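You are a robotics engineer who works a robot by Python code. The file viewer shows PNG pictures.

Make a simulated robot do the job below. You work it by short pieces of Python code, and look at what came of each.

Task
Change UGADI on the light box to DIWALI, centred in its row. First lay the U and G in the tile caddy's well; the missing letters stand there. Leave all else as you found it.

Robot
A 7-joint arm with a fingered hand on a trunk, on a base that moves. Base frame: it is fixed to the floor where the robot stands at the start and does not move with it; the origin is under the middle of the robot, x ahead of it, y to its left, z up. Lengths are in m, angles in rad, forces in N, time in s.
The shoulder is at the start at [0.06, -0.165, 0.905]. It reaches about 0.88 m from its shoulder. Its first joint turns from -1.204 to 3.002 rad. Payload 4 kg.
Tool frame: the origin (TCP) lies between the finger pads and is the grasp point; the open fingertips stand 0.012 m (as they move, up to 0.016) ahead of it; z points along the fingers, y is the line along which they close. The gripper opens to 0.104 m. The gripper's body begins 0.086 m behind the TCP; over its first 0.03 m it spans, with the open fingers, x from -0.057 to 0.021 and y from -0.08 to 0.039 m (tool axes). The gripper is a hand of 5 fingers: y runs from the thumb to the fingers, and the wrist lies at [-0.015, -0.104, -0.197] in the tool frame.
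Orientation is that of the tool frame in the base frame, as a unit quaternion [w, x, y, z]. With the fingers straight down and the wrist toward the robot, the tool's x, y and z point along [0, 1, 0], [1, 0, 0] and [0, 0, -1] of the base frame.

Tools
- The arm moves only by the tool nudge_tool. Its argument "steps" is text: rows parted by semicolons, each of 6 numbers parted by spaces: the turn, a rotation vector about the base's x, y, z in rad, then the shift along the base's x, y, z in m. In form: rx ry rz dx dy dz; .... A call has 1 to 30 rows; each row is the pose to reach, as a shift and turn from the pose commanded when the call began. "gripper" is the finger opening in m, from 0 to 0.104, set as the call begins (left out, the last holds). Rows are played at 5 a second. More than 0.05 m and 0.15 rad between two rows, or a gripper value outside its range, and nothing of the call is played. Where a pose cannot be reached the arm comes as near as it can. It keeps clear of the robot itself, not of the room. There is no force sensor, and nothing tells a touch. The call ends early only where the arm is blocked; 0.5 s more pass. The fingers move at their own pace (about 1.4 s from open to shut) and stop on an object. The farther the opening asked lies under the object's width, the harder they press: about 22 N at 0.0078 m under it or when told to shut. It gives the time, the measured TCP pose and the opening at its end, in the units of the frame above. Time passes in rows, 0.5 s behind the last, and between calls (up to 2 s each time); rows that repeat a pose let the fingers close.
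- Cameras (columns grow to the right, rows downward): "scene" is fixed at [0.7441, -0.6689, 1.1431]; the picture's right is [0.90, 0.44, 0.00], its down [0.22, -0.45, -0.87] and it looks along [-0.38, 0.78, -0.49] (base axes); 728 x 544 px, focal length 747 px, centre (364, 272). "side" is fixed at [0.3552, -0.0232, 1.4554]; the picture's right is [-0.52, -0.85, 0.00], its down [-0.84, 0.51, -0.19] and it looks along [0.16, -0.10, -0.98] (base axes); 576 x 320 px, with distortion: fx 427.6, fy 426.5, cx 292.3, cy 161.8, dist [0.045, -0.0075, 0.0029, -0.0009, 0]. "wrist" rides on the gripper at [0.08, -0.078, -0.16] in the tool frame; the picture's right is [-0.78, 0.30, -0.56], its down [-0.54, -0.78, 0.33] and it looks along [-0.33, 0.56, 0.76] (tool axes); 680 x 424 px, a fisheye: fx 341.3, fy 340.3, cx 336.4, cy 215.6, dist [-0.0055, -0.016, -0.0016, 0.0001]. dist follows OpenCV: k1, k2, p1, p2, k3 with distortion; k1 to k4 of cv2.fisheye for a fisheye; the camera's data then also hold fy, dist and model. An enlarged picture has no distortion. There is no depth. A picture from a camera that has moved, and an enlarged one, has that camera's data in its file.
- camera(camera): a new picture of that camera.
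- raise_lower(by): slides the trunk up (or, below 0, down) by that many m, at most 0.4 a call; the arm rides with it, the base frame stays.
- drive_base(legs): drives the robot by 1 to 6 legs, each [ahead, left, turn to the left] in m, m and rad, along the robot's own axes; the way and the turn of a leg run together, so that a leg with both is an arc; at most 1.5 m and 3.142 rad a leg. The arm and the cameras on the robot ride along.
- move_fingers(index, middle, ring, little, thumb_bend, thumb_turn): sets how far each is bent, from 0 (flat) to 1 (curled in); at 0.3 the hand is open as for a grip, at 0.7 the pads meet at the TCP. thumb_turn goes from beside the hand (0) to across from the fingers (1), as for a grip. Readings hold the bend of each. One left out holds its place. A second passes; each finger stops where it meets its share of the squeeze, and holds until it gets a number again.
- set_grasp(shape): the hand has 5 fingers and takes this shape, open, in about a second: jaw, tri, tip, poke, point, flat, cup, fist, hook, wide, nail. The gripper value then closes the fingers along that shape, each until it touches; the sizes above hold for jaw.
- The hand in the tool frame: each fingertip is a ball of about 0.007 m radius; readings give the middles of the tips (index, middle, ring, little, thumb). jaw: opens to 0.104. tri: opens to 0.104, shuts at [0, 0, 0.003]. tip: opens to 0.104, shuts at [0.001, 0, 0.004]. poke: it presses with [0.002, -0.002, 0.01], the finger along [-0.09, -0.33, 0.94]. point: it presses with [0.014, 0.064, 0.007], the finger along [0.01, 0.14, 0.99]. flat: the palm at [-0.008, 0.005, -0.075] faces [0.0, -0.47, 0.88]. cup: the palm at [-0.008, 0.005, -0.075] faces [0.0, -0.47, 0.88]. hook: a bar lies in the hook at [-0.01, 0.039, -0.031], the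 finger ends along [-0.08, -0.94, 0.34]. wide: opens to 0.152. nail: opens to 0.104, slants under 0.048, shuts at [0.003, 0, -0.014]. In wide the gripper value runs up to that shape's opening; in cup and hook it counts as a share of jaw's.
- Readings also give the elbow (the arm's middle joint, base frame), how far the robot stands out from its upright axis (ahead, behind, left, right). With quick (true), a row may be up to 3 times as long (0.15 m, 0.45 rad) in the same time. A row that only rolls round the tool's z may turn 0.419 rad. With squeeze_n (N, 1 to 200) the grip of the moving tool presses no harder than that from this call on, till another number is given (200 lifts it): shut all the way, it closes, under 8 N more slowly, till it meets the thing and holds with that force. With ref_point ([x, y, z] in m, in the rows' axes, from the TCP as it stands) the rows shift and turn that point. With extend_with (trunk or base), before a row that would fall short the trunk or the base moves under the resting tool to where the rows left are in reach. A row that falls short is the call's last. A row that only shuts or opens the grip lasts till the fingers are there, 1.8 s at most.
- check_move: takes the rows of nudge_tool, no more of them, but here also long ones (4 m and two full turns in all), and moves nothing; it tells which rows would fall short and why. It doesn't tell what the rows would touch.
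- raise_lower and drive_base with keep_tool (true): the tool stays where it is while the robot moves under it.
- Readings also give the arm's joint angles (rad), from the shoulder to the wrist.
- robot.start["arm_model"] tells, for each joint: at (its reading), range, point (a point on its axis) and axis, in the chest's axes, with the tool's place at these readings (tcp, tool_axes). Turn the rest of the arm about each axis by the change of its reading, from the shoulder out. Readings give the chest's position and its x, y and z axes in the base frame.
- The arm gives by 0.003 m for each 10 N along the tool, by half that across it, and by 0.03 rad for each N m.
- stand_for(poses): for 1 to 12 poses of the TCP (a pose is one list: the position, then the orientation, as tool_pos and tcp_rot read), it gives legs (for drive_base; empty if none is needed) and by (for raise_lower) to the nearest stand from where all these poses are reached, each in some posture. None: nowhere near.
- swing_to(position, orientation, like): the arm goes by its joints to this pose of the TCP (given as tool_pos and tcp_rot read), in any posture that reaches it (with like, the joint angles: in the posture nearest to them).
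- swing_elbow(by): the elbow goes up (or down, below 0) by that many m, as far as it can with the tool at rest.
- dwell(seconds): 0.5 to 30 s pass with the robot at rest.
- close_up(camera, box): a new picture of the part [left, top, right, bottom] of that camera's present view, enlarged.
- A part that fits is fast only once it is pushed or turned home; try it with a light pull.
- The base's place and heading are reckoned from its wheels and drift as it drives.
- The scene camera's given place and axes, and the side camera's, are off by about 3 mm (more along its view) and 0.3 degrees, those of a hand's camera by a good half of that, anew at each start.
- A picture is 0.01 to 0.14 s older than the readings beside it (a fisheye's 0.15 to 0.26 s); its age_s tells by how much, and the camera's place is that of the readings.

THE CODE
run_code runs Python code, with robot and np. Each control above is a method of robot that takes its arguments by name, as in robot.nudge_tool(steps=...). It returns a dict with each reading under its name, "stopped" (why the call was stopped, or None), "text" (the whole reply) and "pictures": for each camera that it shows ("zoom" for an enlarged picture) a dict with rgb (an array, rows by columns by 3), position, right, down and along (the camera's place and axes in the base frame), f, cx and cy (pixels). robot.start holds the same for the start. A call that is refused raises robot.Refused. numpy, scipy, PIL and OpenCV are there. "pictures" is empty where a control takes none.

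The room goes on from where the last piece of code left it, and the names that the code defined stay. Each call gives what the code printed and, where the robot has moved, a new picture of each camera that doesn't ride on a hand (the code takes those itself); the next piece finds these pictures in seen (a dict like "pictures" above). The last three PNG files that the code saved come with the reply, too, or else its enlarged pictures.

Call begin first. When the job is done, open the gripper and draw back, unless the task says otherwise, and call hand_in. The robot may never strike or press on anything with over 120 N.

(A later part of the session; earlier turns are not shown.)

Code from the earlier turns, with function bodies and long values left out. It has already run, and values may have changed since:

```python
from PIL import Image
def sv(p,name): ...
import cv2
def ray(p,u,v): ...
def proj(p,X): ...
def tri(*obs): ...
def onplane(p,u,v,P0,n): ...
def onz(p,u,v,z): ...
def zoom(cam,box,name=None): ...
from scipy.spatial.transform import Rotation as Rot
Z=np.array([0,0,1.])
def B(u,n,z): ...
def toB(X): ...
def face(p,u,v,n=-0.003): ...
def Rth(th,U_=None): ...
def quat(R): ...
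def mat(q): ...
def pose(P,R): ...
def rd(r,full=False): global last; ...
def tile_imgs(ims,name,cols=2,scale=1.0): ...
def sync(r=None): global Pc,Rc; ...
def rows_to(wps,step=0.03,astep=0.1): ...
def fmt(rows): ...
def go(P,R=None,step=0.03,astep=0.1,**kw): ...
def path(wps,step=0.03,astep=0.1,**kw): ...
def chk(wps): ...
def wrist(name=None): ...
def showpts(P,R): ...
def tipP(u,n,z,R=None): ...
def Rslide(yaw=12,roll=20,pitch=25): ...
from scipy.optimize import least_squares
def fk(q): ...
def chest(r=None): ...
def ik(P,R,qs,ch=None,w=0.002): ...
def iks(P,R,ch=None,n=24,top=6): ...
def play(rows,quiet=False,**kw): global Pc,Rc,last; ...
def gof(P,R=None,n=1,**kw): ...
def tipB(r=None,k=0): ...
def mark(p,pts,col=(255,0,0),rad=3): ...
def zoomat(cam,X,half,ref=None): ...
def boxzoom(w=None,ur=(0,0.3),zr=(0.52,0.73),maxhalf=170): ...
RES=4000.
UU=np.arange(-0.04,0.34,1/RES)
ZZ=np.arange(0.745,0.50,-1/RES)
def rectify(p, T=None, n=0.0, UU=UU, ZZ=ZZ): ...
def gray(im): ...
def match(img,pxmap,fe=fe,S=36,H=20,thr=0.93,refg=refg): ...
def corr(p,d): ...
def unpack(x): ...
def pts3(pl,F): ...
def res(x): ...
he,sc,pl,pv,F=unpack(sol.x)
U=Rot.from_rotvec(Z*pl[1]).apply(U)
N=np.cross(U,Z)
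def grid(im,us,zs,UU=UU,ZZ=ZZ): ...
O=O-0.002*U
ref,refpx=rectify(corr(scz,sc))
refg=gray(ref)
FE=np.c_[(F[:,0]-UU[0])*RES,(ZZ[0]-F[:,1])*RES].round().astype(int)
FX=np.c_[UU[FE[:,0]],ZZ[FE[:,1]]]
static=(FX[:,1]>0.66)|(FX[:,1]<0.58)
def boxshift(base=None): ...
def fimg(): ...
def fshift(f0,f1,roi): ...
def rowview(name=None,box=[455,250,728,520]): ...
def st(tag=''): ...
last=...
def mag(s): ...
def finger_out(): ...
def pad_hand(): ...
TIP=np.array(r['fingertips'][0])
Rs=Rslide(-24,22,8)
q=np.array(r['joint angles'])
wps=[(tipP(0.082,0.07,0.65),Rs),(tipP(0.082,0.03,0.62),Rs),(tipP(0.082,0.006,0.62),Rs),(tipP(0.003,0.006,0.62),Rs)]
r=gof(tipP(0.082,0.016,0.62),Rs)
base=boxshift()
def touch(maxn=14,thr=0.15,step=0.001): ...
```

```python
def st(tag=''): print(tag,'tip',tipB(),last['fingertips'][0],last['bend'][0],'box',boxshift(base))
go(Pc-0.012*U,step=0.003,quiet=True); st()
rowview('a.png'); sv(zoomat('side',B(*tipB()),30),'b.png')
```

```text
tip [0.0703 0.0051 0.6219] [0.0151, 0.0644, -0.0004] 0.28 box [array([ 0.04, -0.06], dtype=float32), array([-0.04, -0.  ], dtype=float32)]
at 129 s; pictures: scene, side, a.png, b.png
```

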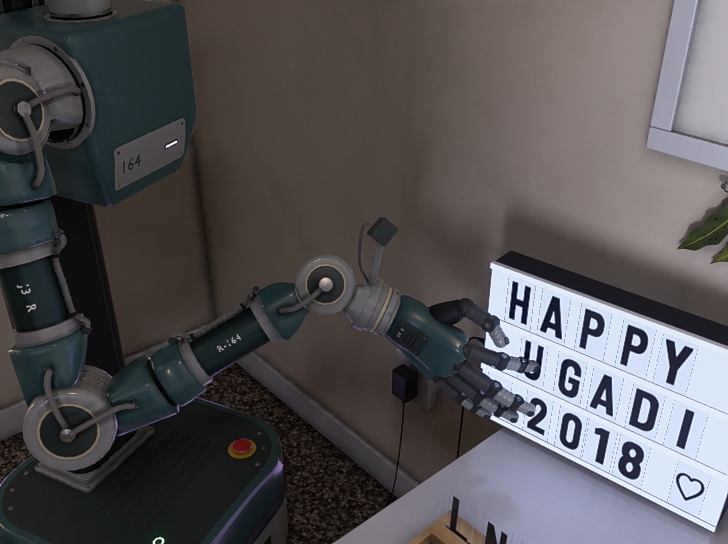

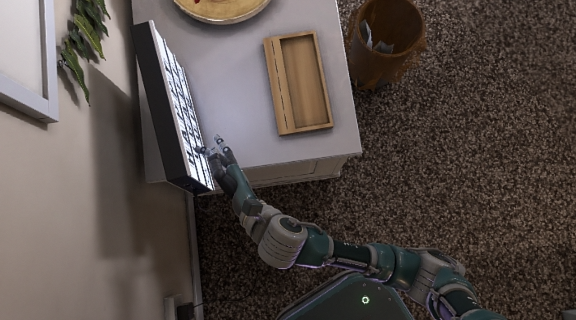

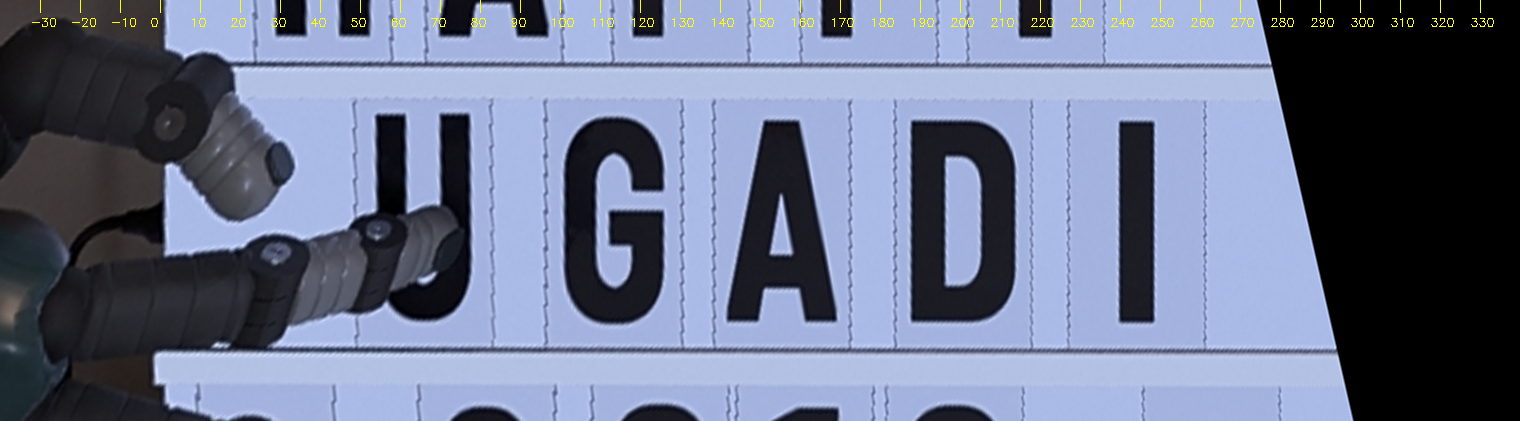

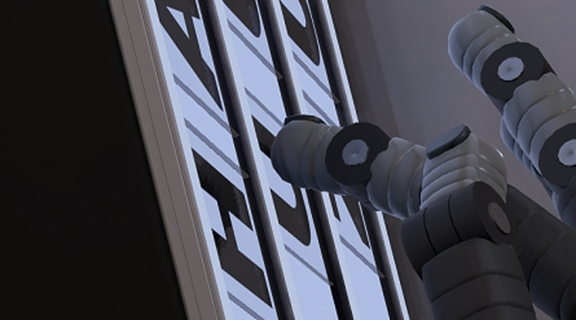

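```python
ims=[]
for d in (0.025,0.025):
    go(Pc-d*U,step=0.004,quiet=True); st(); ims.append(rowview())
tile_imgs(ims,'a.png',1); rd(last,True);
```

```text
tip [0.0447 0.0025 0.6221] [0.0143, 0.063, 0.0] 0.28 box [array([ 0.3 , -0.39], dtype=float32), array([-0.07, -0.23], dtype=float32)]
 tip [0.0195 0.0033 0.6194] [0.0143, 0.063, 0.0] 0.28 box [array([ 0.31, -0.4 ], dtype=float32), array([-0.06, -0.25], dtype=float32)]
t=132.9 pos=[0.5104, 0.098, 0.6248] B=[-0.0405 -0.0201  0.6248] gap=0.047 stopped=None
 bend=[0.28, 0.0, 0.0, 0.0, 1.0, 0.05] tips=[[0.0143, 0.063, 0.0], [-0.0117, 0.1062, -0.0194], [-0.0314, 0.0981, -0.0232], [-0.0542, 0.0755, -0.0357], [0.0388, 0.0438, -0.0534]]
 q=[0.164, 0.213, -0.78, 2.061, -0.363, -1.03, 2.29] elbow=[0.1292, -0.221, 0.5775] base=[0.0014, 0.0001, -0.003] chest=[0.0028, -0.002, 0.9061]
at 133 s; pictures: scene, side, a.png
```

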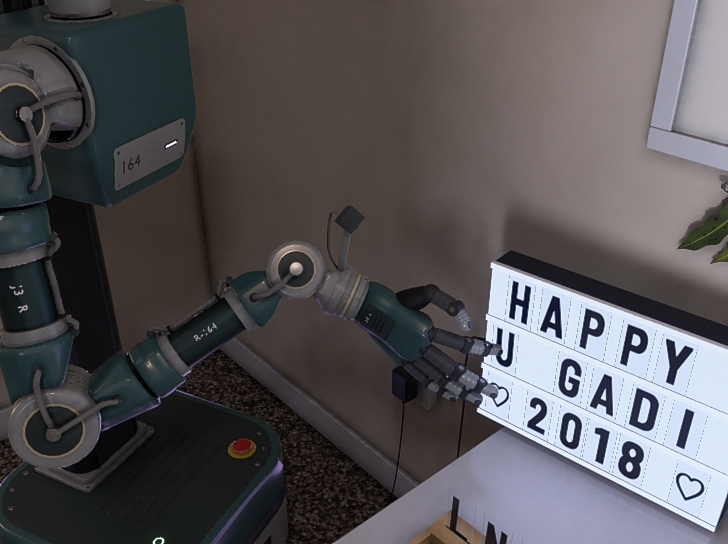

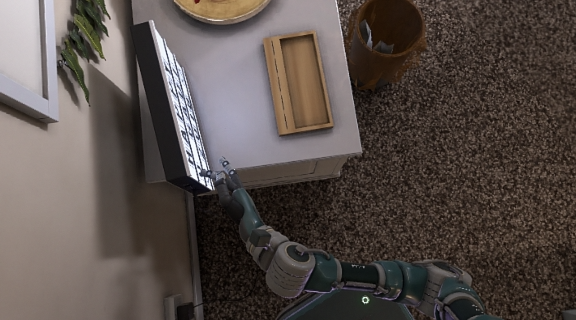

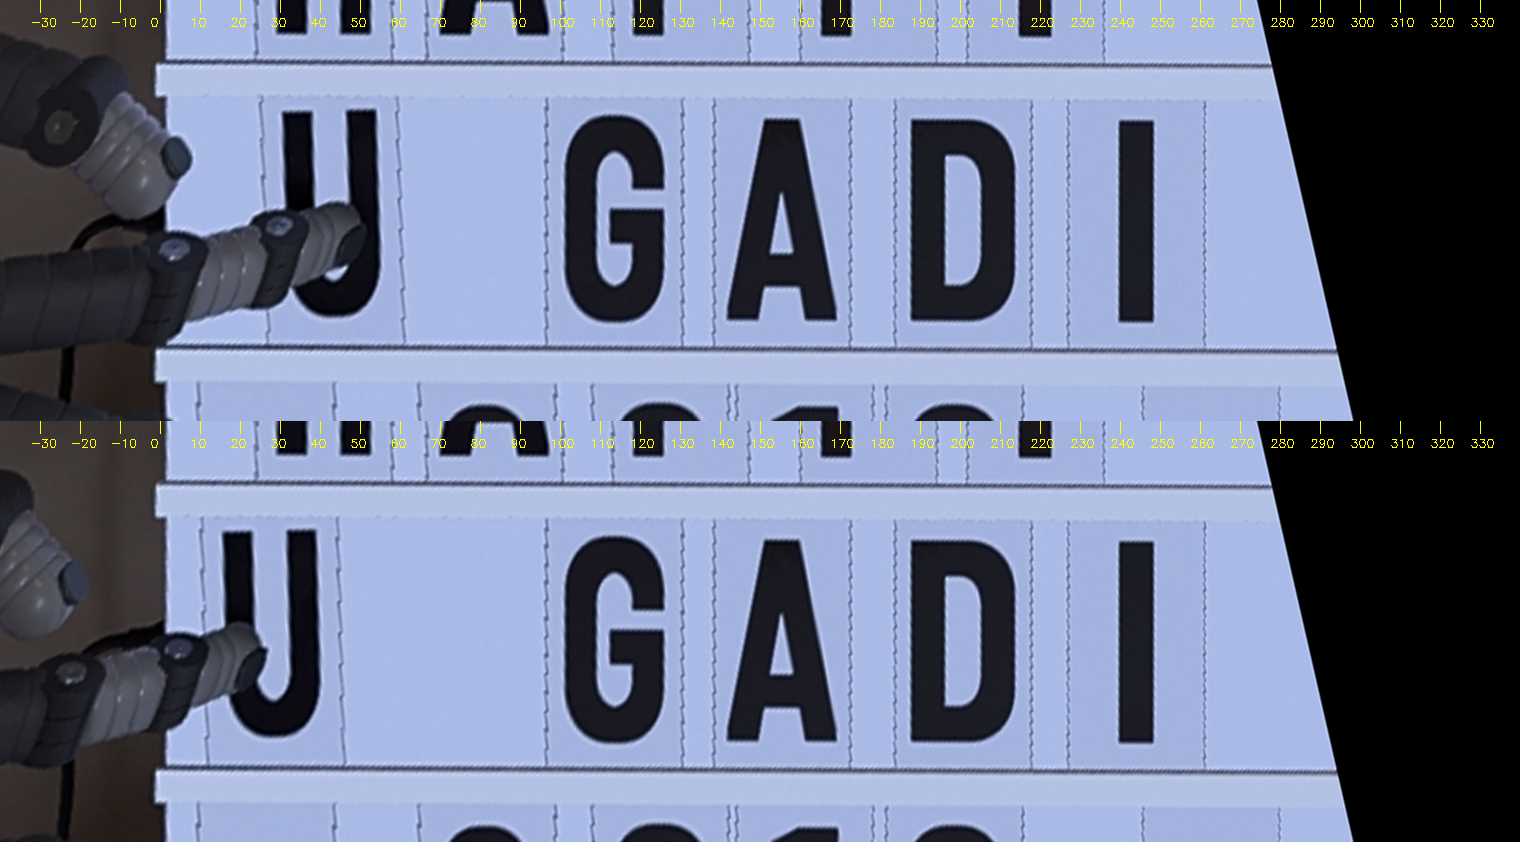

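```python
go(Pc+0.007*N,quiet=True); ims=[rowview()]
go(Pc+0.017*U-0.002*Z,quiet=True); base=boxshift(); print(tipB())
def touch(maxn=14,thr=0.15,step=0.001,verbose=True):
    for i in range(maxn):
        r=go(Pc-step*N,quiet=True); s=boxshift(base)
        if verbose: print(i,'tip',toB(np.array(r['tool_pos'])+mat(r['tcp_rot'])@TIP),r['fingertips'][0],np.round(np.concatenate(s),2))
        if mag(s)>thr: break
touch(8,0.08); ims.append(rowview())
go(Pc-0.012*U,step=0.003,quiet=True); st(); ims.append(rowview())
tile_imgs([i[:,:700] for i in ims],'a.png',3,0.8)
```

```text
[0.0378 0.0087 0.6183]
0 tip [0.0388 0.0099 0.619 ] [0.0143, 0.063, 0.0] [ 0.  0. -0. -0.]
1 tip [0.0367 0.0069 0.6196] [0.0143, 0.063, 0.0] [ 0.  0. -0. -0.]
2 tip [0.0358 0.0078 0.619 ] [0.0143, 0.063, 0.0] [0. 0. 0. 0.]
3 tip [0.0372 0.0065 0.6181] [0.0143, 0.063, 0.0] [ 0.  0. -0. -0.]
4 tip [0.0364 0.0053 0.6201] [0.0143, 0.063, 0.0] [ 0.  0.  0. -0.]
5 tip [0.0383 0.0049 0.6186] [0.0143, 0.063, 0.0] [ 0.   -0.    0.01 -0.01]
6 tip [0.0372 0.0034 0.618 ] [0.0143, 0.063, 0.0] [ 0.02 -0.01  0.01 -0.01]
7 tip [0.037  0.0035 0.6188] [0.0143, 0.063, 0.0] [ 0.41 -0.4   0.08 -0.18]
 tip [0.0252 0.0032 0.6189] [0.0143, 0.063, 0.0] 0.28 box [array([ 0.36, -0.39], dtype=float32), array([ 0.1, -0.2], dtype=float32)]
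at 140 s; pictures: scene, side, a.png
```

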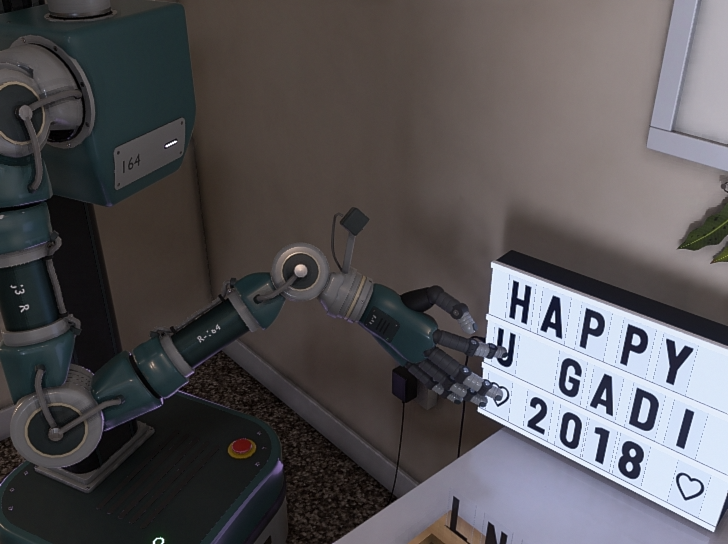

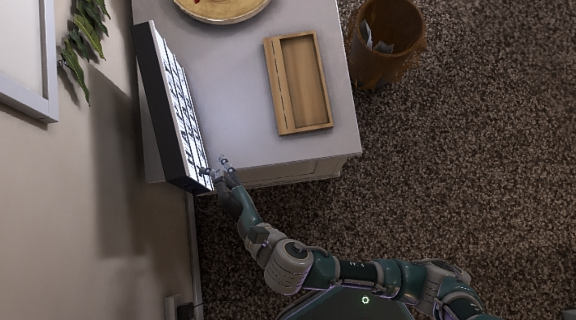

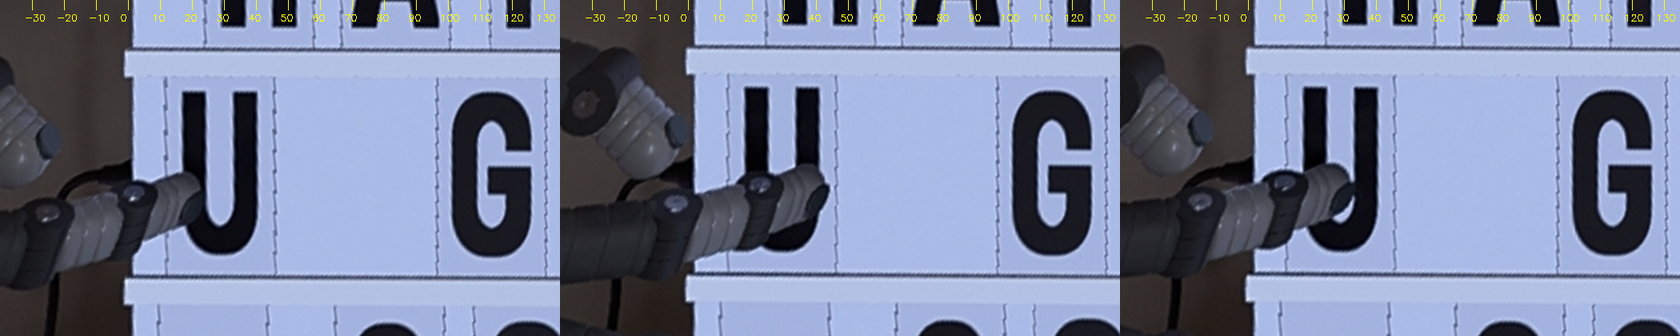

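```python
go(Pc+0.03*N,quiet=True); go(tipP(-0.04,0.09,0.60),Rs); last=robot.dwell(seconds=0.5)
w=wrist('c.png')
za=zoomat('scene',B(0.012,0,0.588),14); zb=zoomat('scene',B(0.012,0,0.652),14); zc=zoomat('side',B(0.015,0,0.62),20)
tile_imgs([za['rgb'],zb['rgb'],zc['rgb']],'a.png')
zd=zoomat('wrist',B(0.008,0,0.588),22,w); ze=zoomat('wrist',B(0.008,0,0.652),22,w)
tile_imgs([zd['rgb'],ze['rgb']],'b.png')
```

```text
t=141.8 B=[-0.0968  0.0628  0.6063] err(mm u,n,z)=[ 3.  -3.1  1.2] aerr=0.006 gap=0.0472
at 142 s; pictures: scene, side, c.png, a.png, b.png
```

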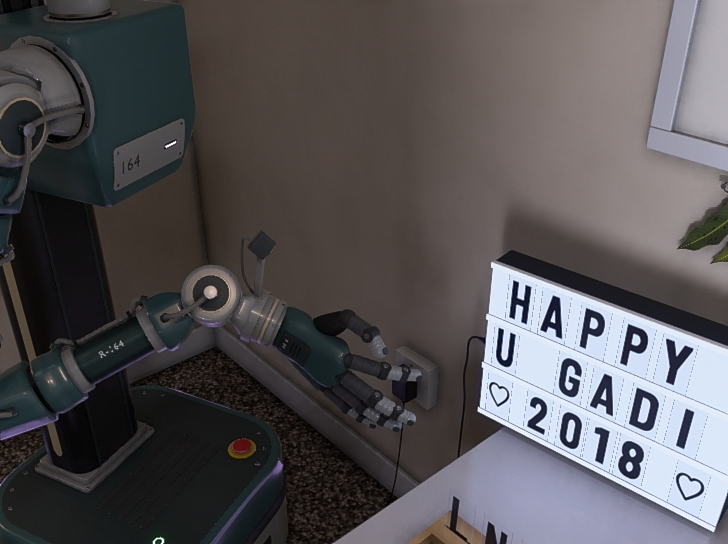

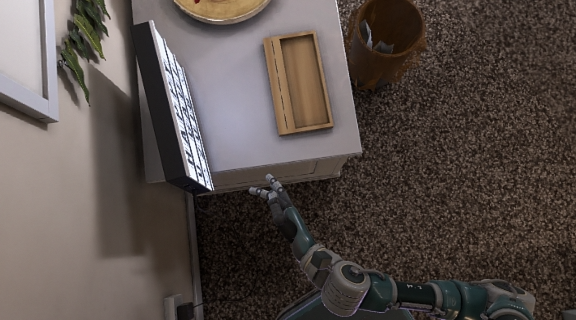

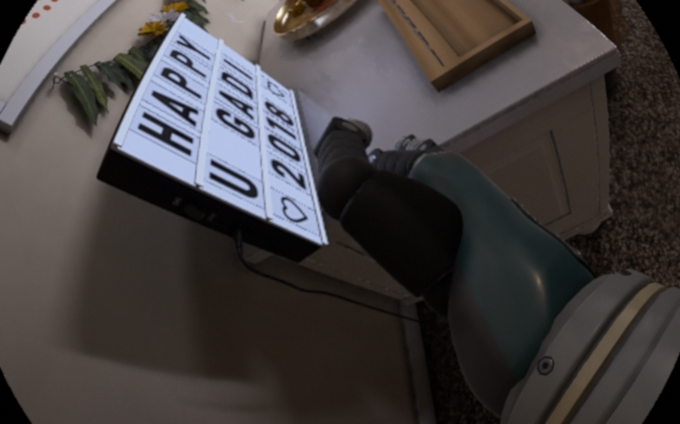

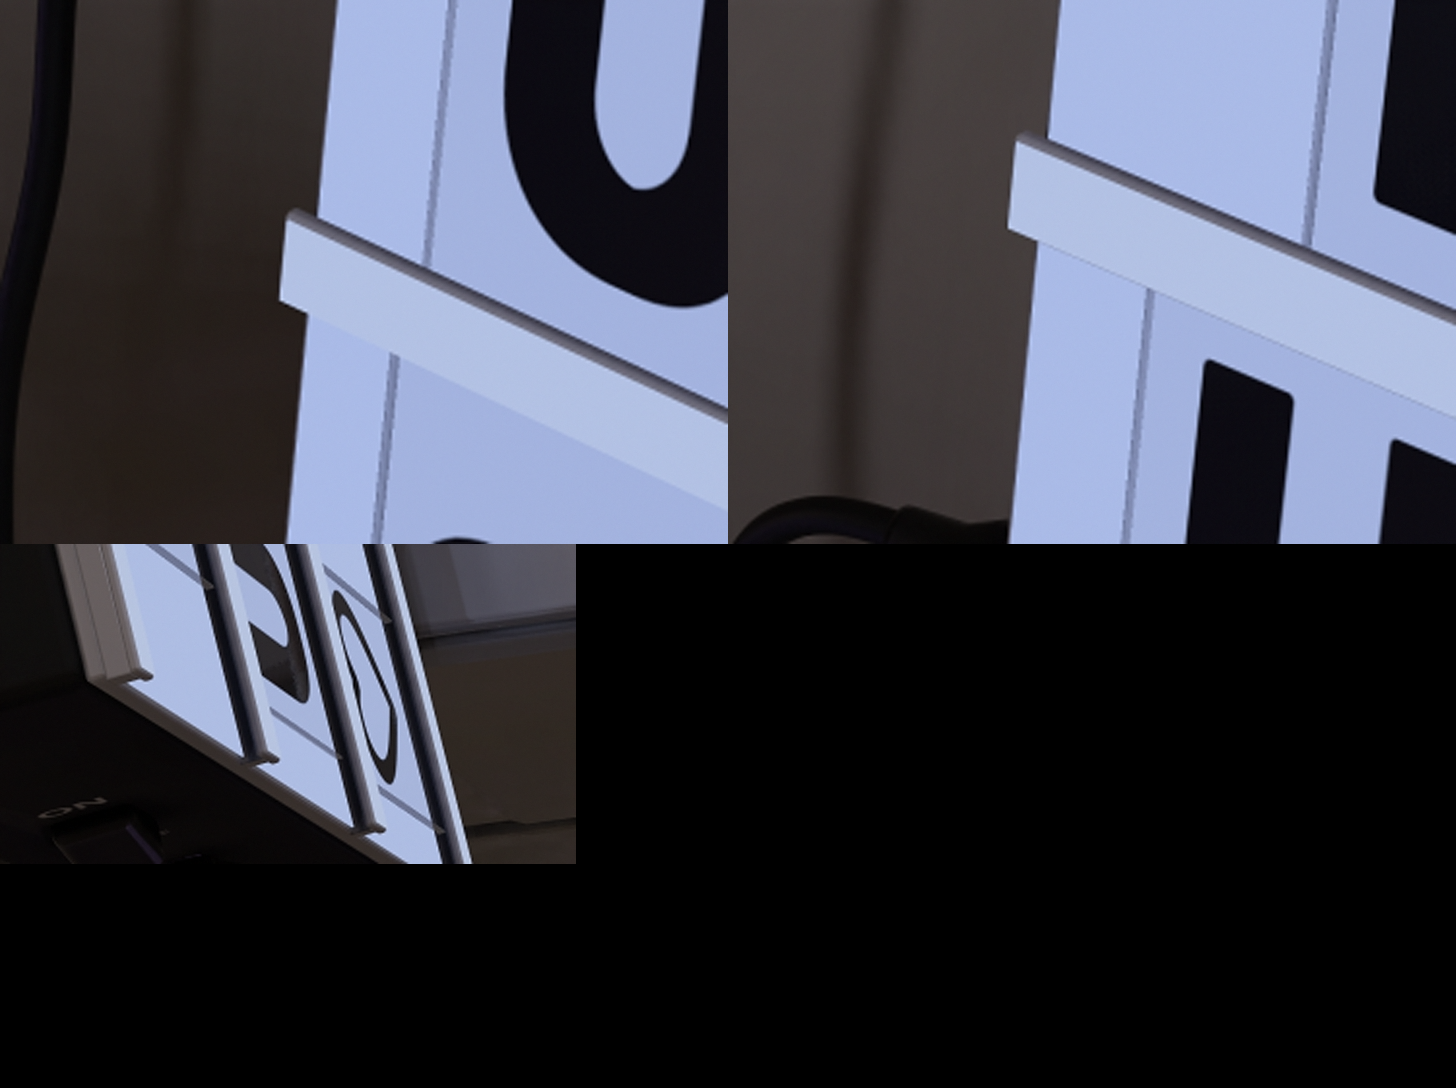

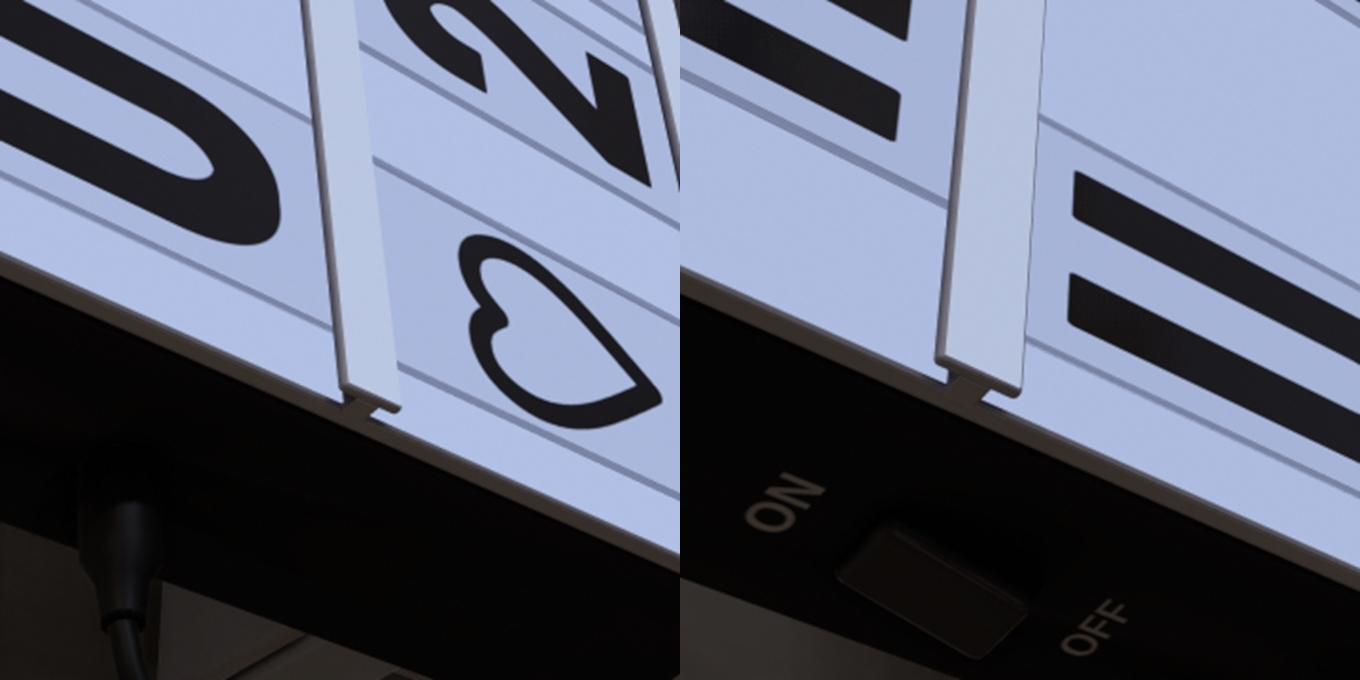

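```python
def frame_pts(x,F_,O_=None,U_=None):
    # x: du, dn, yaw, tilt(back), dz  relative to frame (O_,U_)
    O_=O if O_ is None else O_; U_=U if U_ is None else U_
    Uy=Rot.from_rotvec(Z*x[2]).apply(U_); Ny=np.cross(Uy,Z); N_=np.cross(U_,Z)
    c=O_+U_*(0.1485+x[0])+N_*x[1]
    h=F_[:,1:]-0.511
    return c+(F_[:,:1]-0.1485)*Uy+(F_[:,1:]+x[4]+0.042*x[3])*Z-h*x[3]*Ny
def locate(p,update=False,tilt=False,dz=False,verbose=True,S=36):
    global O,U,N
    im,pm=rectify(p); ks=np.where(static)[0]
    m=match(im,pm,fe=FE[ks],S=S,thr=0.92,refg=refg)
    d=np.array([a[1] for a in m.values()]); med=np.median(d,0)
    m={k:a for k,a in m.items() if np.linalg.norm(a[1]-med)<16}
    Fk=FX[ks[list(m)]]; px=np.array([a[0] for a in m.values()])
    def f(x): return np.r_[(proj(p,frame_pts(x,Fk))-px).ravel()/0.3,x[3]/(0.1 if tilt else 1e-6),x[4]/(0.01 if dz else 1e-6)]
    s=least_squares(f,np.zeros(5),loss='soft_l1',x_scale=1e-3); x=s.x
    if verbose: print(f'locate n={len(m)} rms={0.3*np.sqrt(np.mean(s.fun**2)):.2f} du={x[0]*1e3:.2f} dn={x[1]*1e3:.2f} yaw={np.degrees(x[2]):.3f} tilt={np.degrees(x[3]):.2f} dz={x[4]*1e3:.2f} | dn left {1e3*(x[1]+0.1485*x[2]):.2f} right {1e3*(x[1]-0.1485*x[2]):.2f}')
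    if update:
        c=O+U*(0.1485+x[0])+N*x[1]; U=Rot.from_rotvec(Z*x[2]).apply(U); N=np.cross(U,Z); O=c-0.1485*U+Z*x[4]
    return x
def scn(): return corr(zoom('scene',[455,240,728,544]),sc)
locate(scn(),update=True); locate(scn(),tilt=True)
w=corr(boxzoom(ur=(0,0.2)),he); locate(w,dz=True)
LET={'U':0.0712,'G':0.1135,'A':0.1552,'D':0.2006,'I':0.2440}
Image.fromarray(grid(ref,np.arange(-0.03,0.34,0.01),np.arange(0.51,0.745,0.01))[250:700]).save('a.png')
```

```text
locate n=63 rms=0.12 du=-0.26 dn=-1.02 yaw=-0.426 tilt=0.00 dz=-0.00 | dn left -2.12 right 0.09
locate n=63 rms=0.11 du=0.01 dn=0.14 yaw=0.016 tilt=0.05 dz=-0.00 | dn left 0.18 right 0.10
locate n=61 rms=0.32 du=-1.01 dn=0.08 yaw=0.044 tilt=-0.00 dz=0.24 | dn left 0.20 right -0.03
at 142 s; pictures: a.png
```

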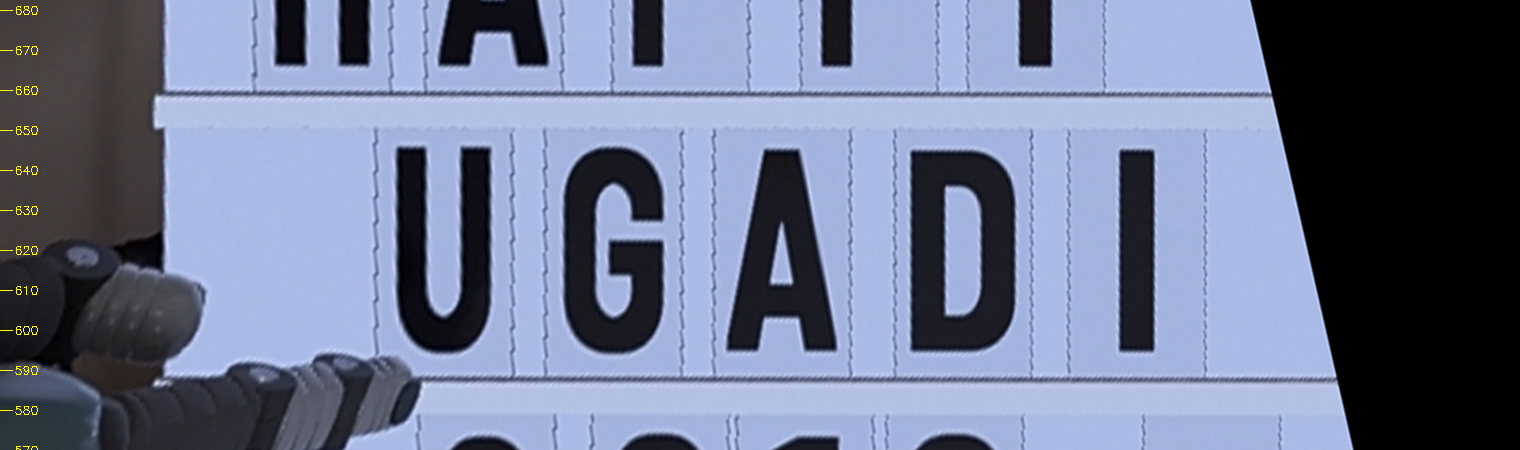

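```python
LET={'U':0.0711,'G':0.1134,'A':0.1556,'D':0.2009,'I':0.2444}
TPL={}
def zi(z): return int(round((ZZ[0]-z)*RES))
def ui(u): return int(round((u-UU[0])*RES))
for k,u in LET.items(): TPL[k]=refg[zi(0.649):zi(0.591),ui(u)-62:ui(u)+63].copy()
def findtile(k,g,near=None,rng=0.03,rows=(0,68)):
    t=TPL[k][rows[0]:rows[1]]; y0=zi(0.649)+rows[0]
    x0,x1=(0,g.shape[1]) if near is None else (max(0,ui(near-rng)-62),min(g.shape[1],ui(near+rng)+63))
    m=cv2.matchTemplate(g[y0-14:y0+t.shape[0]+14,x0:x1],t,cv2.TM_CCOEFF_NORMED); _,mx,_,(j,i)=cv2.minMaxLoc(m)
    return round(UU[0]+(x0+j+62)/RES,4),round((14-i)/RES,4),round(mx,2)
def tipN(): return toB(np.array(last['tool_pos'])+mat(last['tcp_rot'])@TIP)
def obsrow(k,near,rng=0.03):
    p=scn(); x=locate(p,tilt=True,verbose=False); im,_=rectify(p); tp=tipN()
    dn=x[1]+(0.1485-tp[0])*x[2]-0.109*x[3]
    return findtile(k,gray(im),near,rng),dn,tp,im
Rs=Rslide(-24,22,8)
sync(); go(tipP(0.040,0.04,0.619),Rs,quiet=True); gof(tipP(0.041,0.011,0.619),Rs)
ut=0.029
for i in range(12):
    go(Pc-0.002*U-0.0006*N,quiet=True); t,dn,tp,im=obsrow('U',ut); ut=t[0]
    print(i,'tip',tp,'cmd',toB(Pc+Rc@TIP),'tile',t,f'box dn {dn*1e3:.2f}',last['fingertips'][0])
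    if dn<-0.0004 or ut<0.012: break
rowview('a.png');
```

```text
t=144.8 B=[-0.0188 -0.014   0.6243] err(mm u,n,z)=[-0.  -0.9  0.2] aerr=0.006 gap=0.0467
0 tip [0.0392 0.011  0.6181] cmd [0.039  0.0104 0.619 ] tile (np.float64(0.0283), 0.0008, 1.0) box dn 0.08 [0.0143, 0.063, 0.0]
1 tip [0.0383 0.0098 0.6178] cmd [0.037  0.0098 0.619 ] tile (np.float64(0.0283), 0.0008, 1.0) box dn 0.08 [0.0143, 0.063, 0.0]
2 tip [0.0343 0.0079 0.6187] cmd [0.035  0.0092 0.619 ] tile (np.float64(0.0283), 0.0008, 1.0) box dn 0.08 [0.0143, 0.063, 0.0]
3 tip [0.033  0.0075 0.6175] cmd [0.033  0.0086 0.619 ] tile (np.float64(0.0283), 0.0008, 1.0) box dn 0.08 [0.0143, 0.063, 0.0]
4 tip [0.0315 0.0063 0.6177] cmd [0.031 0.008 0.619] tile (np.float64(0.0283), 0.0008, 1.0) box dn 0.08 [0.0143, 0.063, 0.0]
5 tip [0.0295 0.0064 0.6179] cmd [0.029  0.0074 0.619 ] tile (np.float64(0.0283), 0.0008, 1.0) box dn 0.08 [0.0143, 0.063, 0.0]
6 tip [0.028  0.0062 0.6176] cmd [0.027  0.0068 0.619 ] tile (np.float64(0.028), 0.0008, 1.0) box dn 0.08 [0.0143, 0.063, 0.0]
7 tip [0.0247 0.006  0.6174] cmd [0.025  0.0062 0.619 ] tile (np.float64(0.028), 0.0008, 1.0) box dn 0.08 [0.0143, 0.063, 0.0]
8 tip [0.024  0.006  0.6185] cmd [0.023  0.0056 0.619 ] tile (np.float64(0.0273), 0.0008, 1.0) box dn 0.08 [0.0143, 0.063, 0.0]
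9 tip [0.0232 0.0049 0.6181] cmd [0.021 0.005 0.619] tile (np.float64(0.0262), 0.0008, 1.0) box dn 0.08 [0.0143, 0.063, 0.0]
10 tip [0.0205 0.0046 0.6192] cmd [0.019  0.0044 0.619 ] tile (np.float64(0.0253), 0.0013, 1.0) box dn 0.08 [0.0143, 0.063, 0.0]
11 tip [0.0175 0.0044 0.6172] cmd [0.017  0.0038 0.619 ] tile (np.float64(0.0238), 0.0015, 0.99) box dn -1.05 [0.0145, 0.0634, -0.0004]
at 152 s; pictures: scene, side, a.png
```

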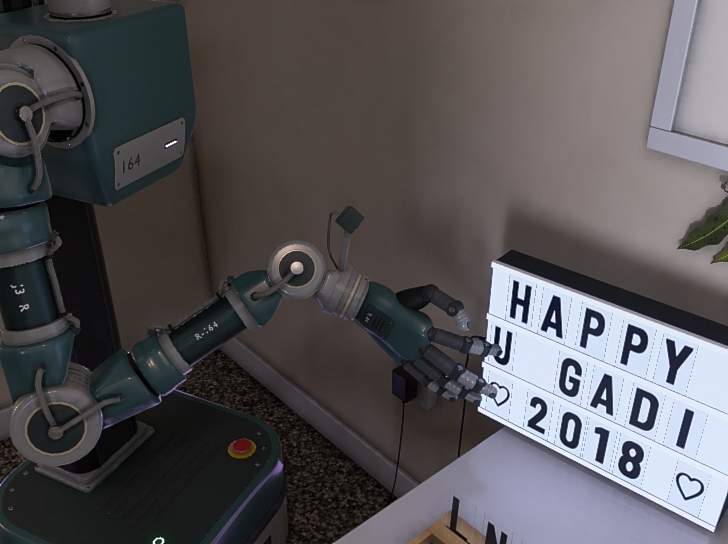

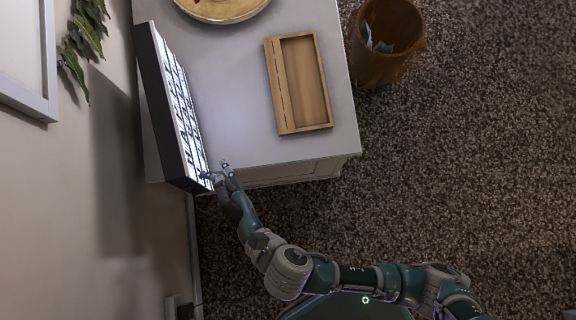

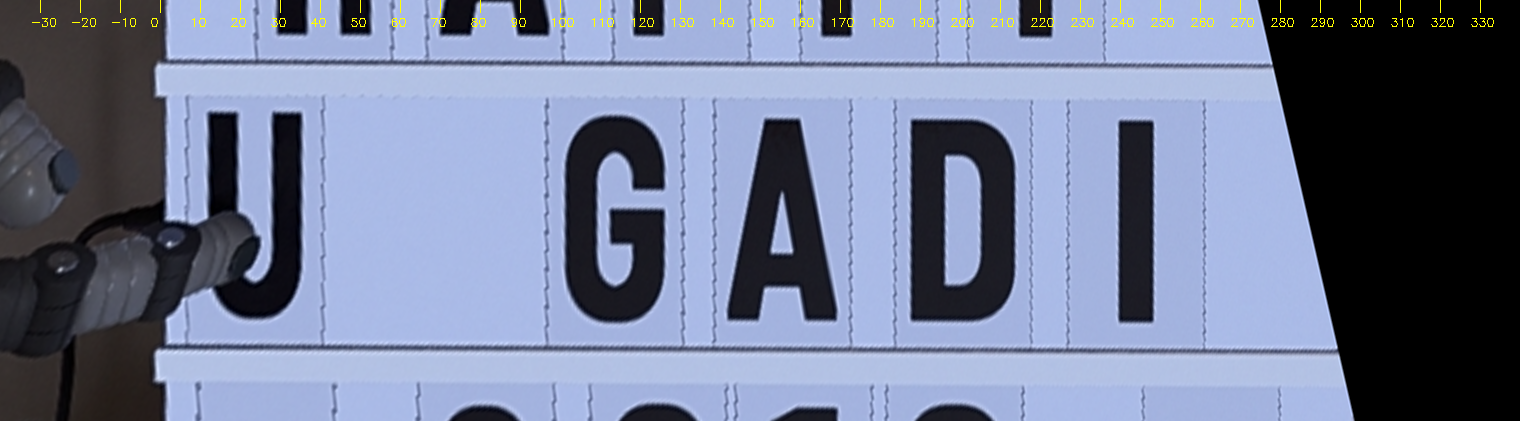

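```python
def boxstate():
    p=scn(); x=locate(p,tilt=True,verbose=False)
    # rectify in the box's present pose
    g=np.stack(np.meshgrid(UU,ZZ[zi(0.675):zi(0.57)]),-1).reshape(-1,2)
    px=(proj(p,frame_pts(x,g))-0.5).reshape(-1,len(UU),2).astype(np.float32)
    im=np.zeros((len(ZZ),len(UU),3),np.uint8); im[zi(0.675):zi(0.57)]=cv2.remap(p['rgb'],px[...,0],px[...,1],cv2.INTER_CUBIC)
    return x,im
NC=0.0050
def drag(k,ut,target,off=0.009,z=0.620,big=0.012,tol=0.0008,maxit=40,verbose=True):
    x,im=boxstate(); t=findtile(k,gray(im),ut,0.015); assert t[2]>0.8,t; ut=t[0]
    sg=np.sign(target-ut); intouch=False
    for it in range(maxit):
        if (target-ut)*sg<tol: break
        tp=tipN()
        if not intouch or (tp[0]-ut)*sg>0.008:
            go(Pc+max(0,0.012-tp[1])*N+0.001*N,quiet=True)
            locate(scn(),update=True,verbose=False)
            sync(); gof(tipP(ut-sg*off,0.0105,z),Rs,quiet=True) if False else None
            go(tipP(ut-sg*off,0.012,z),Rs,quiet=True); sync(); go(tipP(ut-sg*off,0.009,z),Rs,quiet=True)
            for j in range(12):
                go(Pc-0.0007*N,quiet=True); x,im=boxstate(); tp=tipN(); dn=x[1]+(0.1485-tp[0])*x[2]-0.109*x[3]
                if tp[1]<NC-0.0002 or dn<-0.0001: break
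            t=findtile(k,gray(im),ut,0.015); ut=t[0]; intouch=True; inward=0.0003
            if verbose: print('  touch',tp,f'dn {dn*1e3:.2f}',t)
            continue
        d=min(big,abs(target-ut)) ; 
        if abs(target-ut)<0.012: d=min(d,0.005)
        go(Pc+sg*d*U-inward*N,step=0.004,quiet=True); tp0=tp; tp=tipN()
        x,im=boxstate(); t=findtile(k,gray(im),ut+sg*d/2,0.018); assert t[2]>0.7,t
        ratio=(t[0]-ut)*sg/d; ut=t[0]; dn=x[1]+(0.1485-tp[0])*x[2]-0.109*x[3]; tl=0.109*x[3]
        if verbose: print(f'  tip {tp} tile {t} ratio {ratio:.2f} dn {dn*1e3:.2f} tilt {tl*1e3:.2f}')
        inward=0.0007 if (ratio<0.6 and tl<0.0005) else (-0.0005 if tl>0.001 else (0.0001 if tl<0.0002 else 0))
        if dn<-0.005: print('box pushed'); break
    go(Pc+0.008*N,quiet=True); locate(scn(),update=True); x,im=boxstate(); t=findtile(k,gray(im),ut,0.015); print(k,'at',t)
    return t[0]
ut=drag('U',0.0238,0.003)
rowview('a.png');
```

```text
touch [0.0332 0.0051 0.6203] dn -0.81 (np.float64(0.023), 0.0013, 1.0)
  tip [0.0208 0.0033 0.6187] tile (np.float64(0.0135), 0.0013, 0.88) ratio 0.79 dn -1.15 tilt 0.08
  tip [0.0162 0.0033 0.6196] tile (np.float64(0.0098), 0.002, 0.86) ratio 0.74 dn -1.27 tilt 0.09
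  tip [0.0104 0.0025 0.619 ] tile (np.float64(0.005), 0.0018, 0.83) ratio 0.96 dn -2.55 tilt 0.15
  tip [0.0095 0.0024 0.6186] tile (np.float64(0.0042), 0.0015, 0.8) ratio 0.40 dn -2.37 tilt 0.06
  tip [0.0084 0.001  0.6186] tile (np.float64(0.004), 0.0013, 0.78) ratio 0.17 dn -2.38 tilt 0.08
  tip [0.0079 0.001  0.6194] tile (np.float64(0.0032), 0.0013, 0.78) ratio 0.80 dn -3.64 tilt 0.07
locate n=63 rms=0.36 du=-0.39 dn=-1.80 yaw=-0.727 tilt=0.00 dz=-0.00 | dn left -3.69 right 0.08
U at (np.float64(0.004), 0.0003, 0.79)
at 164 s; pictures: scene, side, a.png
```

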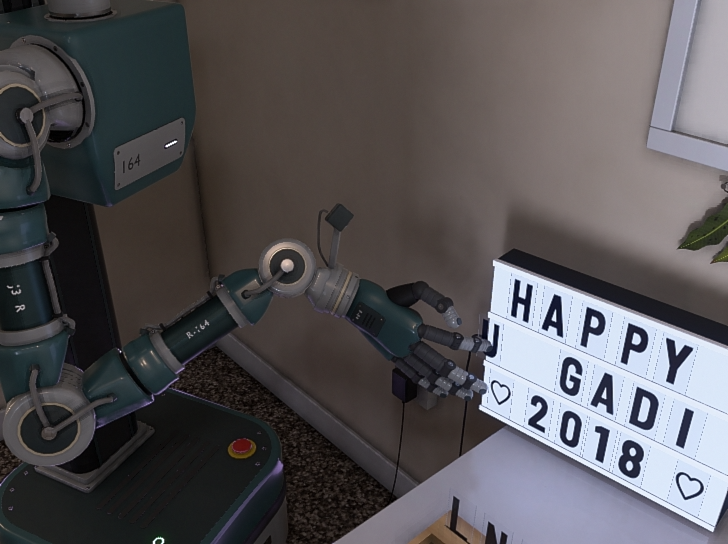

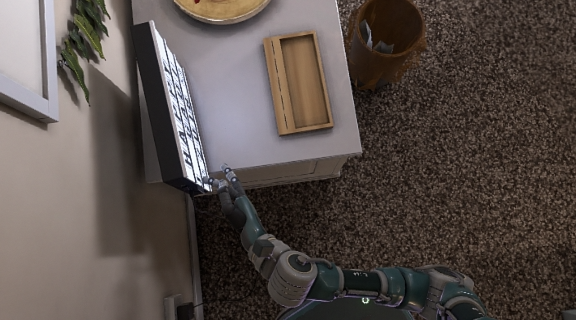

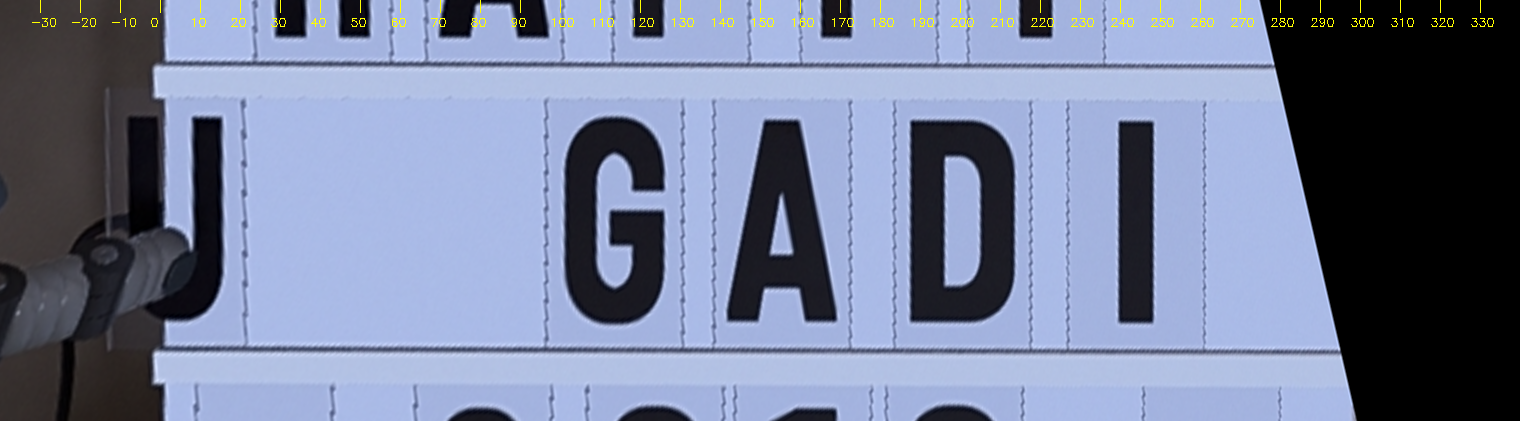

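```python
zec=corr(ze,he); zdc=corr(zd,he)
for q in [(158,575),(213,530),(345,600),(295,657)]: print('switch',toB(onplane(zec,*q,B(-0.004,0,0),U))-[0,0.005,0])
for q in [(85,470),(165,490),(120,620)]: print('plug',toB(onplane(zdc,*q,B(-0.002,0,0),U))-[0,0.005,0])
go(Pc+0.03*N,quiet=True); go(tipP(-0.03,0.12,0.68),Rs)
robot.set_grasp(shape='tip'); robot.dwell(seconds=2); r=rd(robot.nudge_tool(steps='0 0 0 0 0 0',gripper=0.02),True); r=rd(robot.dwell(seconds=1),True)
Rp=Rth(70); Pp=B(-0.0095,0,0.62)-Rp@np.array([0,0,0.0035])
showpts(Pp,Rp)
q=np.array(r['joint angles']); print(ik(Pp,Rp,q)); o=iks(Pp,Rp)
sync(); chk([(B(-0.05,0.09,0.68),Rp),(B(-0.05,0,0.63),Rp),(Pp,Rp)])
```

```text
switch [-0.004  -0.0272  0.6545]
switch [-0.004  -0.0183  0.6538]
switch [-0.004  -0.0207  0.6383]
switch [-0.004  -0.0315  0.6374]
plug [-0.002  -0.0249  0.6052]
plug [-0.002  -0.0231  0.5957]
plug [-0.002  -0.0475  0.5843]
t=166.3 B=[-0.0896  0.0964  0.6828] err(mm u,n,z)=[ 0.6 -0.4 -2.3] aerr=0.007 gap=0.0473
t=171.3 pos=[0.4323, 0.0077, 0.6839] B=[-0.0899  0.0961  0.6839] gap=0.0174 stopped=None
 bend=[0.62, 0.93, 0.95, 0.96, 0.63, 1.0] tips=[[-0.0003, 0.0159, 0.0042], [-0.0091, -0.0037, -0.0473], [-0.0247, -0.007, -0.0551], [-0.0367, -0.0073, -0.062], [-0.0007, -0.0183, 0.0032]]
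 q=[0.005, 0.483, -0.681, 2.489, -0.262, -1.166, 2.288] elbow=[0.0771, -0.3128, 0.6007] base=[0.0014, 0.0001, -0.003] chest=[0.001, -0.002, 0.906]
t=172.3 pos=[0.4323, 0.0077, 0.6839] B=[-0.0899  0.0961  0.6839] gap=0.0168 stopped=None
 bend=[0.62, 0.93, 0.95, 0.96, 0.63, 1.0] tips=[[-0.0003, 0.0159, 0.0042], [-0.0091, -0.0037, -0.0473], [-0.0247, -0.007, -0.0551], [-0.0367, -0.0073, -0.062], [-0.0007, -0.0183, 0.0032]]
 q=[0.005, 0.483, -0.681, 2.489, -0.262, -1.166, 2.288] elbow=[0.0771, -0.3128, 0.6007] base=[0.0014, 0.0001, -0.003] chest=[0.001, -0.002, 0.906]
tip [-0.0183 -0.0631  0.6082] [0.5455 0.1406 0.6082]
wrist [-0.1928  0.104   0.7027] [0.3313 0.0288 0.7027]
cam [-0.1905  0.078   0.6007] [0.3407 0.0531 0.6007]
little [-0.0211 -0.03    0.686 ] [0.5335 0.1096 0.686 ]
thumb [-0.0412 -0.03    0.6017] [0.5143 0.1152 0.6017]
(array([ 1.0071,  0.4393, -1.6557,  2.0047, -0.3312, -1.2099,  0.1855]), np.float64(5.142607343650116e-05), array([ 0.3263, -0.2905,  0.7361]))
  margin 0.51 [ 0.58  0.38 -1.2   2.   -0.39 -1.06 -0.25] elbow [ 0.24 -0.27  0.64]
  margin 0.51 [ 0.2   0.14 -0.79  2.   -0.37 -0.88 -0.77] elbow [ 0.14 -0.2   0.58]
  margin 0.46 [ 1.43  0.31 -2.11  2.   -0.21 -1.33  0.63] elbow [ 0.38 -0.25  0.85]
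  margin 0.45 [ 0.12  0.05 -0.69  2.   -0.34 -0.84 -0.93] elbow [ 0.12 -0.17  0.57]
  margin 0.19 [-0.06 -0.21 -0.49  2.   -0.21 -0.75 -1.37] elbow [ 0.06 -0.08  0.57]
  margin 0.00 [ 1.22  0.4  -1.88  2.    2.86  1.27 -2.75] elbow [ 0.36 -0.28  0.79]
every row is in reach
fingertips at the last pose, as now bent (base frame): [[0.541, 0.091, 0.621], [0.492, 0.084, 0.646], [0.489, 0.082, 0.664], [0.486, 0.082, 0.678], [0.53, 0.059, 0.621]]
at 172 s; pictures: scene, side
```

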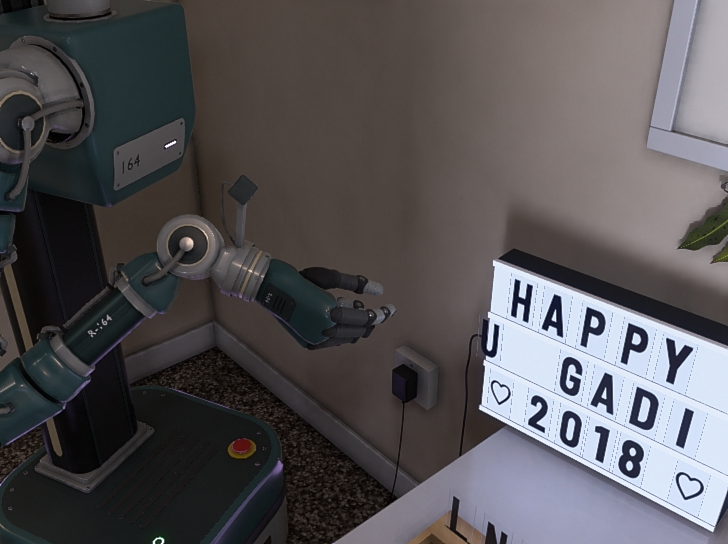

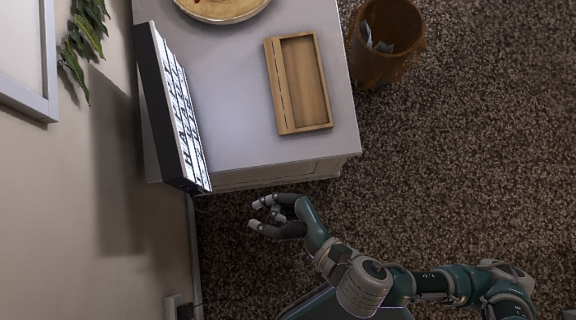

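```python
HS=[('itip',(0,0.012,0.004),0.008),('iDIP',(0.003,0.024,-0.012),0.009),('iPIP',(0.006,0.03,-0.035),0.011),('iMCP',(0.01,0.025,-0.078),0.013),
('mPIP',(-0.012,0.015,-0.025),0.012),('rPIP',(-0.033,0.012,-0.027),0.012),('lPIP',(-0.048,0.008,-0.033),0.012),('mMCP',(-0.012,0.025,-0.075),0.013),('rMCP',(-0.034,0.022,-0.078),0.013),('lMCP',(-0.048,0.015,-0.085),0.013),
('ttip',(0,-0.012,0.003),0.008),('tIP',(0,-0.028,-0.02),0.011),('tMCP',(0.005,-0.04,-0.05),0.014),('tB',(0.01,-0.04,-0.09),0.02),('palm',(-0.015,-0.01,-0.1),0.04),('palm2',(-0.015,-0.05,-0.14),0.045),('wrist',(-0.015,-0.104,-0.197),0.055),('cam',(0.085,-0.083,-0.167),0.028)]
def sdbox(p,lo,hi):
    d=np.maximum(np.array(lo)-p,p-np.array(hi)); return np.linalg.norm(np.maximum(d,0))+min(d.max(),0)
CABO=np.array([0.448,-0.2604,0]); CABU=np.array([0.912,-0.410,0]); CABN=np.cross(CABU,Z)
CADO=np.array([0.5765,-0.1191,0]); CADU=np.array([0.9275,-0.3738,0]); CADN=np.cross(CADU,Z)
PLATE=np.array([1.0,-0.22,0])
def obst(X):
    c=np.array([(X-CABO)@CABU,(X-CABO)@CABN,X[2]]); k=np.array([(X-CADO)@CADU,(X-CADO)@CADN,X[2]]); rp=np.linalg.norm((X-PLATE)[:2])
    return dict(box=sdbox(toB(X),(0,-0.045,0.51),(0.297,0.003,0.731)),cab=sdbox(c,(0,-0.49,0),(0.8,0,0.511)),wall=c[1]+0.49,
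      caddy=sdbox(k,(0,0,0.5),(0.235,0.122,0.535)),tiles=sdbox(k,(0.012,0.018,0.5),(0.222,0.022,0.59)),plate=max(rp-0.16,X[2]-0.55),statue=max(rp-0.07,X[2]-0.68))
def clear(rows,skip=(),top=4,hs=None):
    best={}
    for i,(P,R) in enumerate(rows):
        for nm,v,rad in (hs or HS):
            for o,d in obst(P+R@np.array(v)).items():
                if o in skip: continue
                if (o,nm) not in best or d-rad<best[(o,nm)][0]: best[(o,nm)]=(d-rad,i)
    print('clearance:',[(k,round(v[0],3),v[1]) for k,v in sorted(best.items(),key=lambda x:x[1][0])[:top]],'of',len(rows))
wps=[(B(-0.05,0.11,0.72),Rc),(B(-0.04,0.08,0.72),Rp),(B(-0.05,0,0.63),Rp)]
clear(rows_to(wps)); clear([(Pp,Rp)],top=6); chk(wps)
r=path(wps); rd(r,True); wrist('b.png');
```

```text
clearance: [(('box', 'itip'), np.float64(0.036), 36), (('box', 'ttip'), np.float64(0.04), 37), (('box', 'iDIP'), np.float64(0.05), 35), (('box', 'rPIP'), np.float64(0.05), 36)] of 38
clearance: [(('box', 'itip'), np.float64(0.001), 0), (('box', 'ttip'), np.float64(0.005), 0), (('box', 'rPIP'), np.float64(0.015), 0), (('box', 'lPIP'), np.float64(0.015), 0), (('box', 'iDIP'), np.float64(0.016), 0), (('box', 'mPIP'), np.float64(0.02), 0)] of 1
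every row is in reach
fingertips at the last pose, as now bent (base frame): [[0.505, 0.102, 0.629], [0.456, 0.095, 0.655], [0.453, 0.092, 0.673], [0.451, 0.092, 0.687], [0.494, 0.069, 0.63]]
t=180.9 B=[-0.0494  0.0028  0.6308] err(mm u,n,z)=[0.6 2.8 0.8] aerr=0.004 gap=0.0168
t=180.9 pos=[0.4972, 0.086, 0.6308] B=[-0.0494  0.0028  0.6308] gap=0.0168 stopped=None
 bend=[0.62, 0.93, 0.95, 0.96, 0.63, 1.0] tips=[[-0.0003, 0.0159, 0.0042], [-0.0091, -0.0037, -0.0473], [-0.0247, -0.007, -0.0551], [-0.0367, -0.0073, -0.062], [-0.0007, -0.0183, 0.0032]]
 q=[0.991, 0.408, -1.686, 2.098, -0.358, -1.335, 0.168] elbow=[0.3255, -0.2838, 0.7285] base=[0.0014, 0.0001, -0.003] chest=[0.0019, -0.001, 0.9061]
at 181 s; pictures: scene, side, b.png
```

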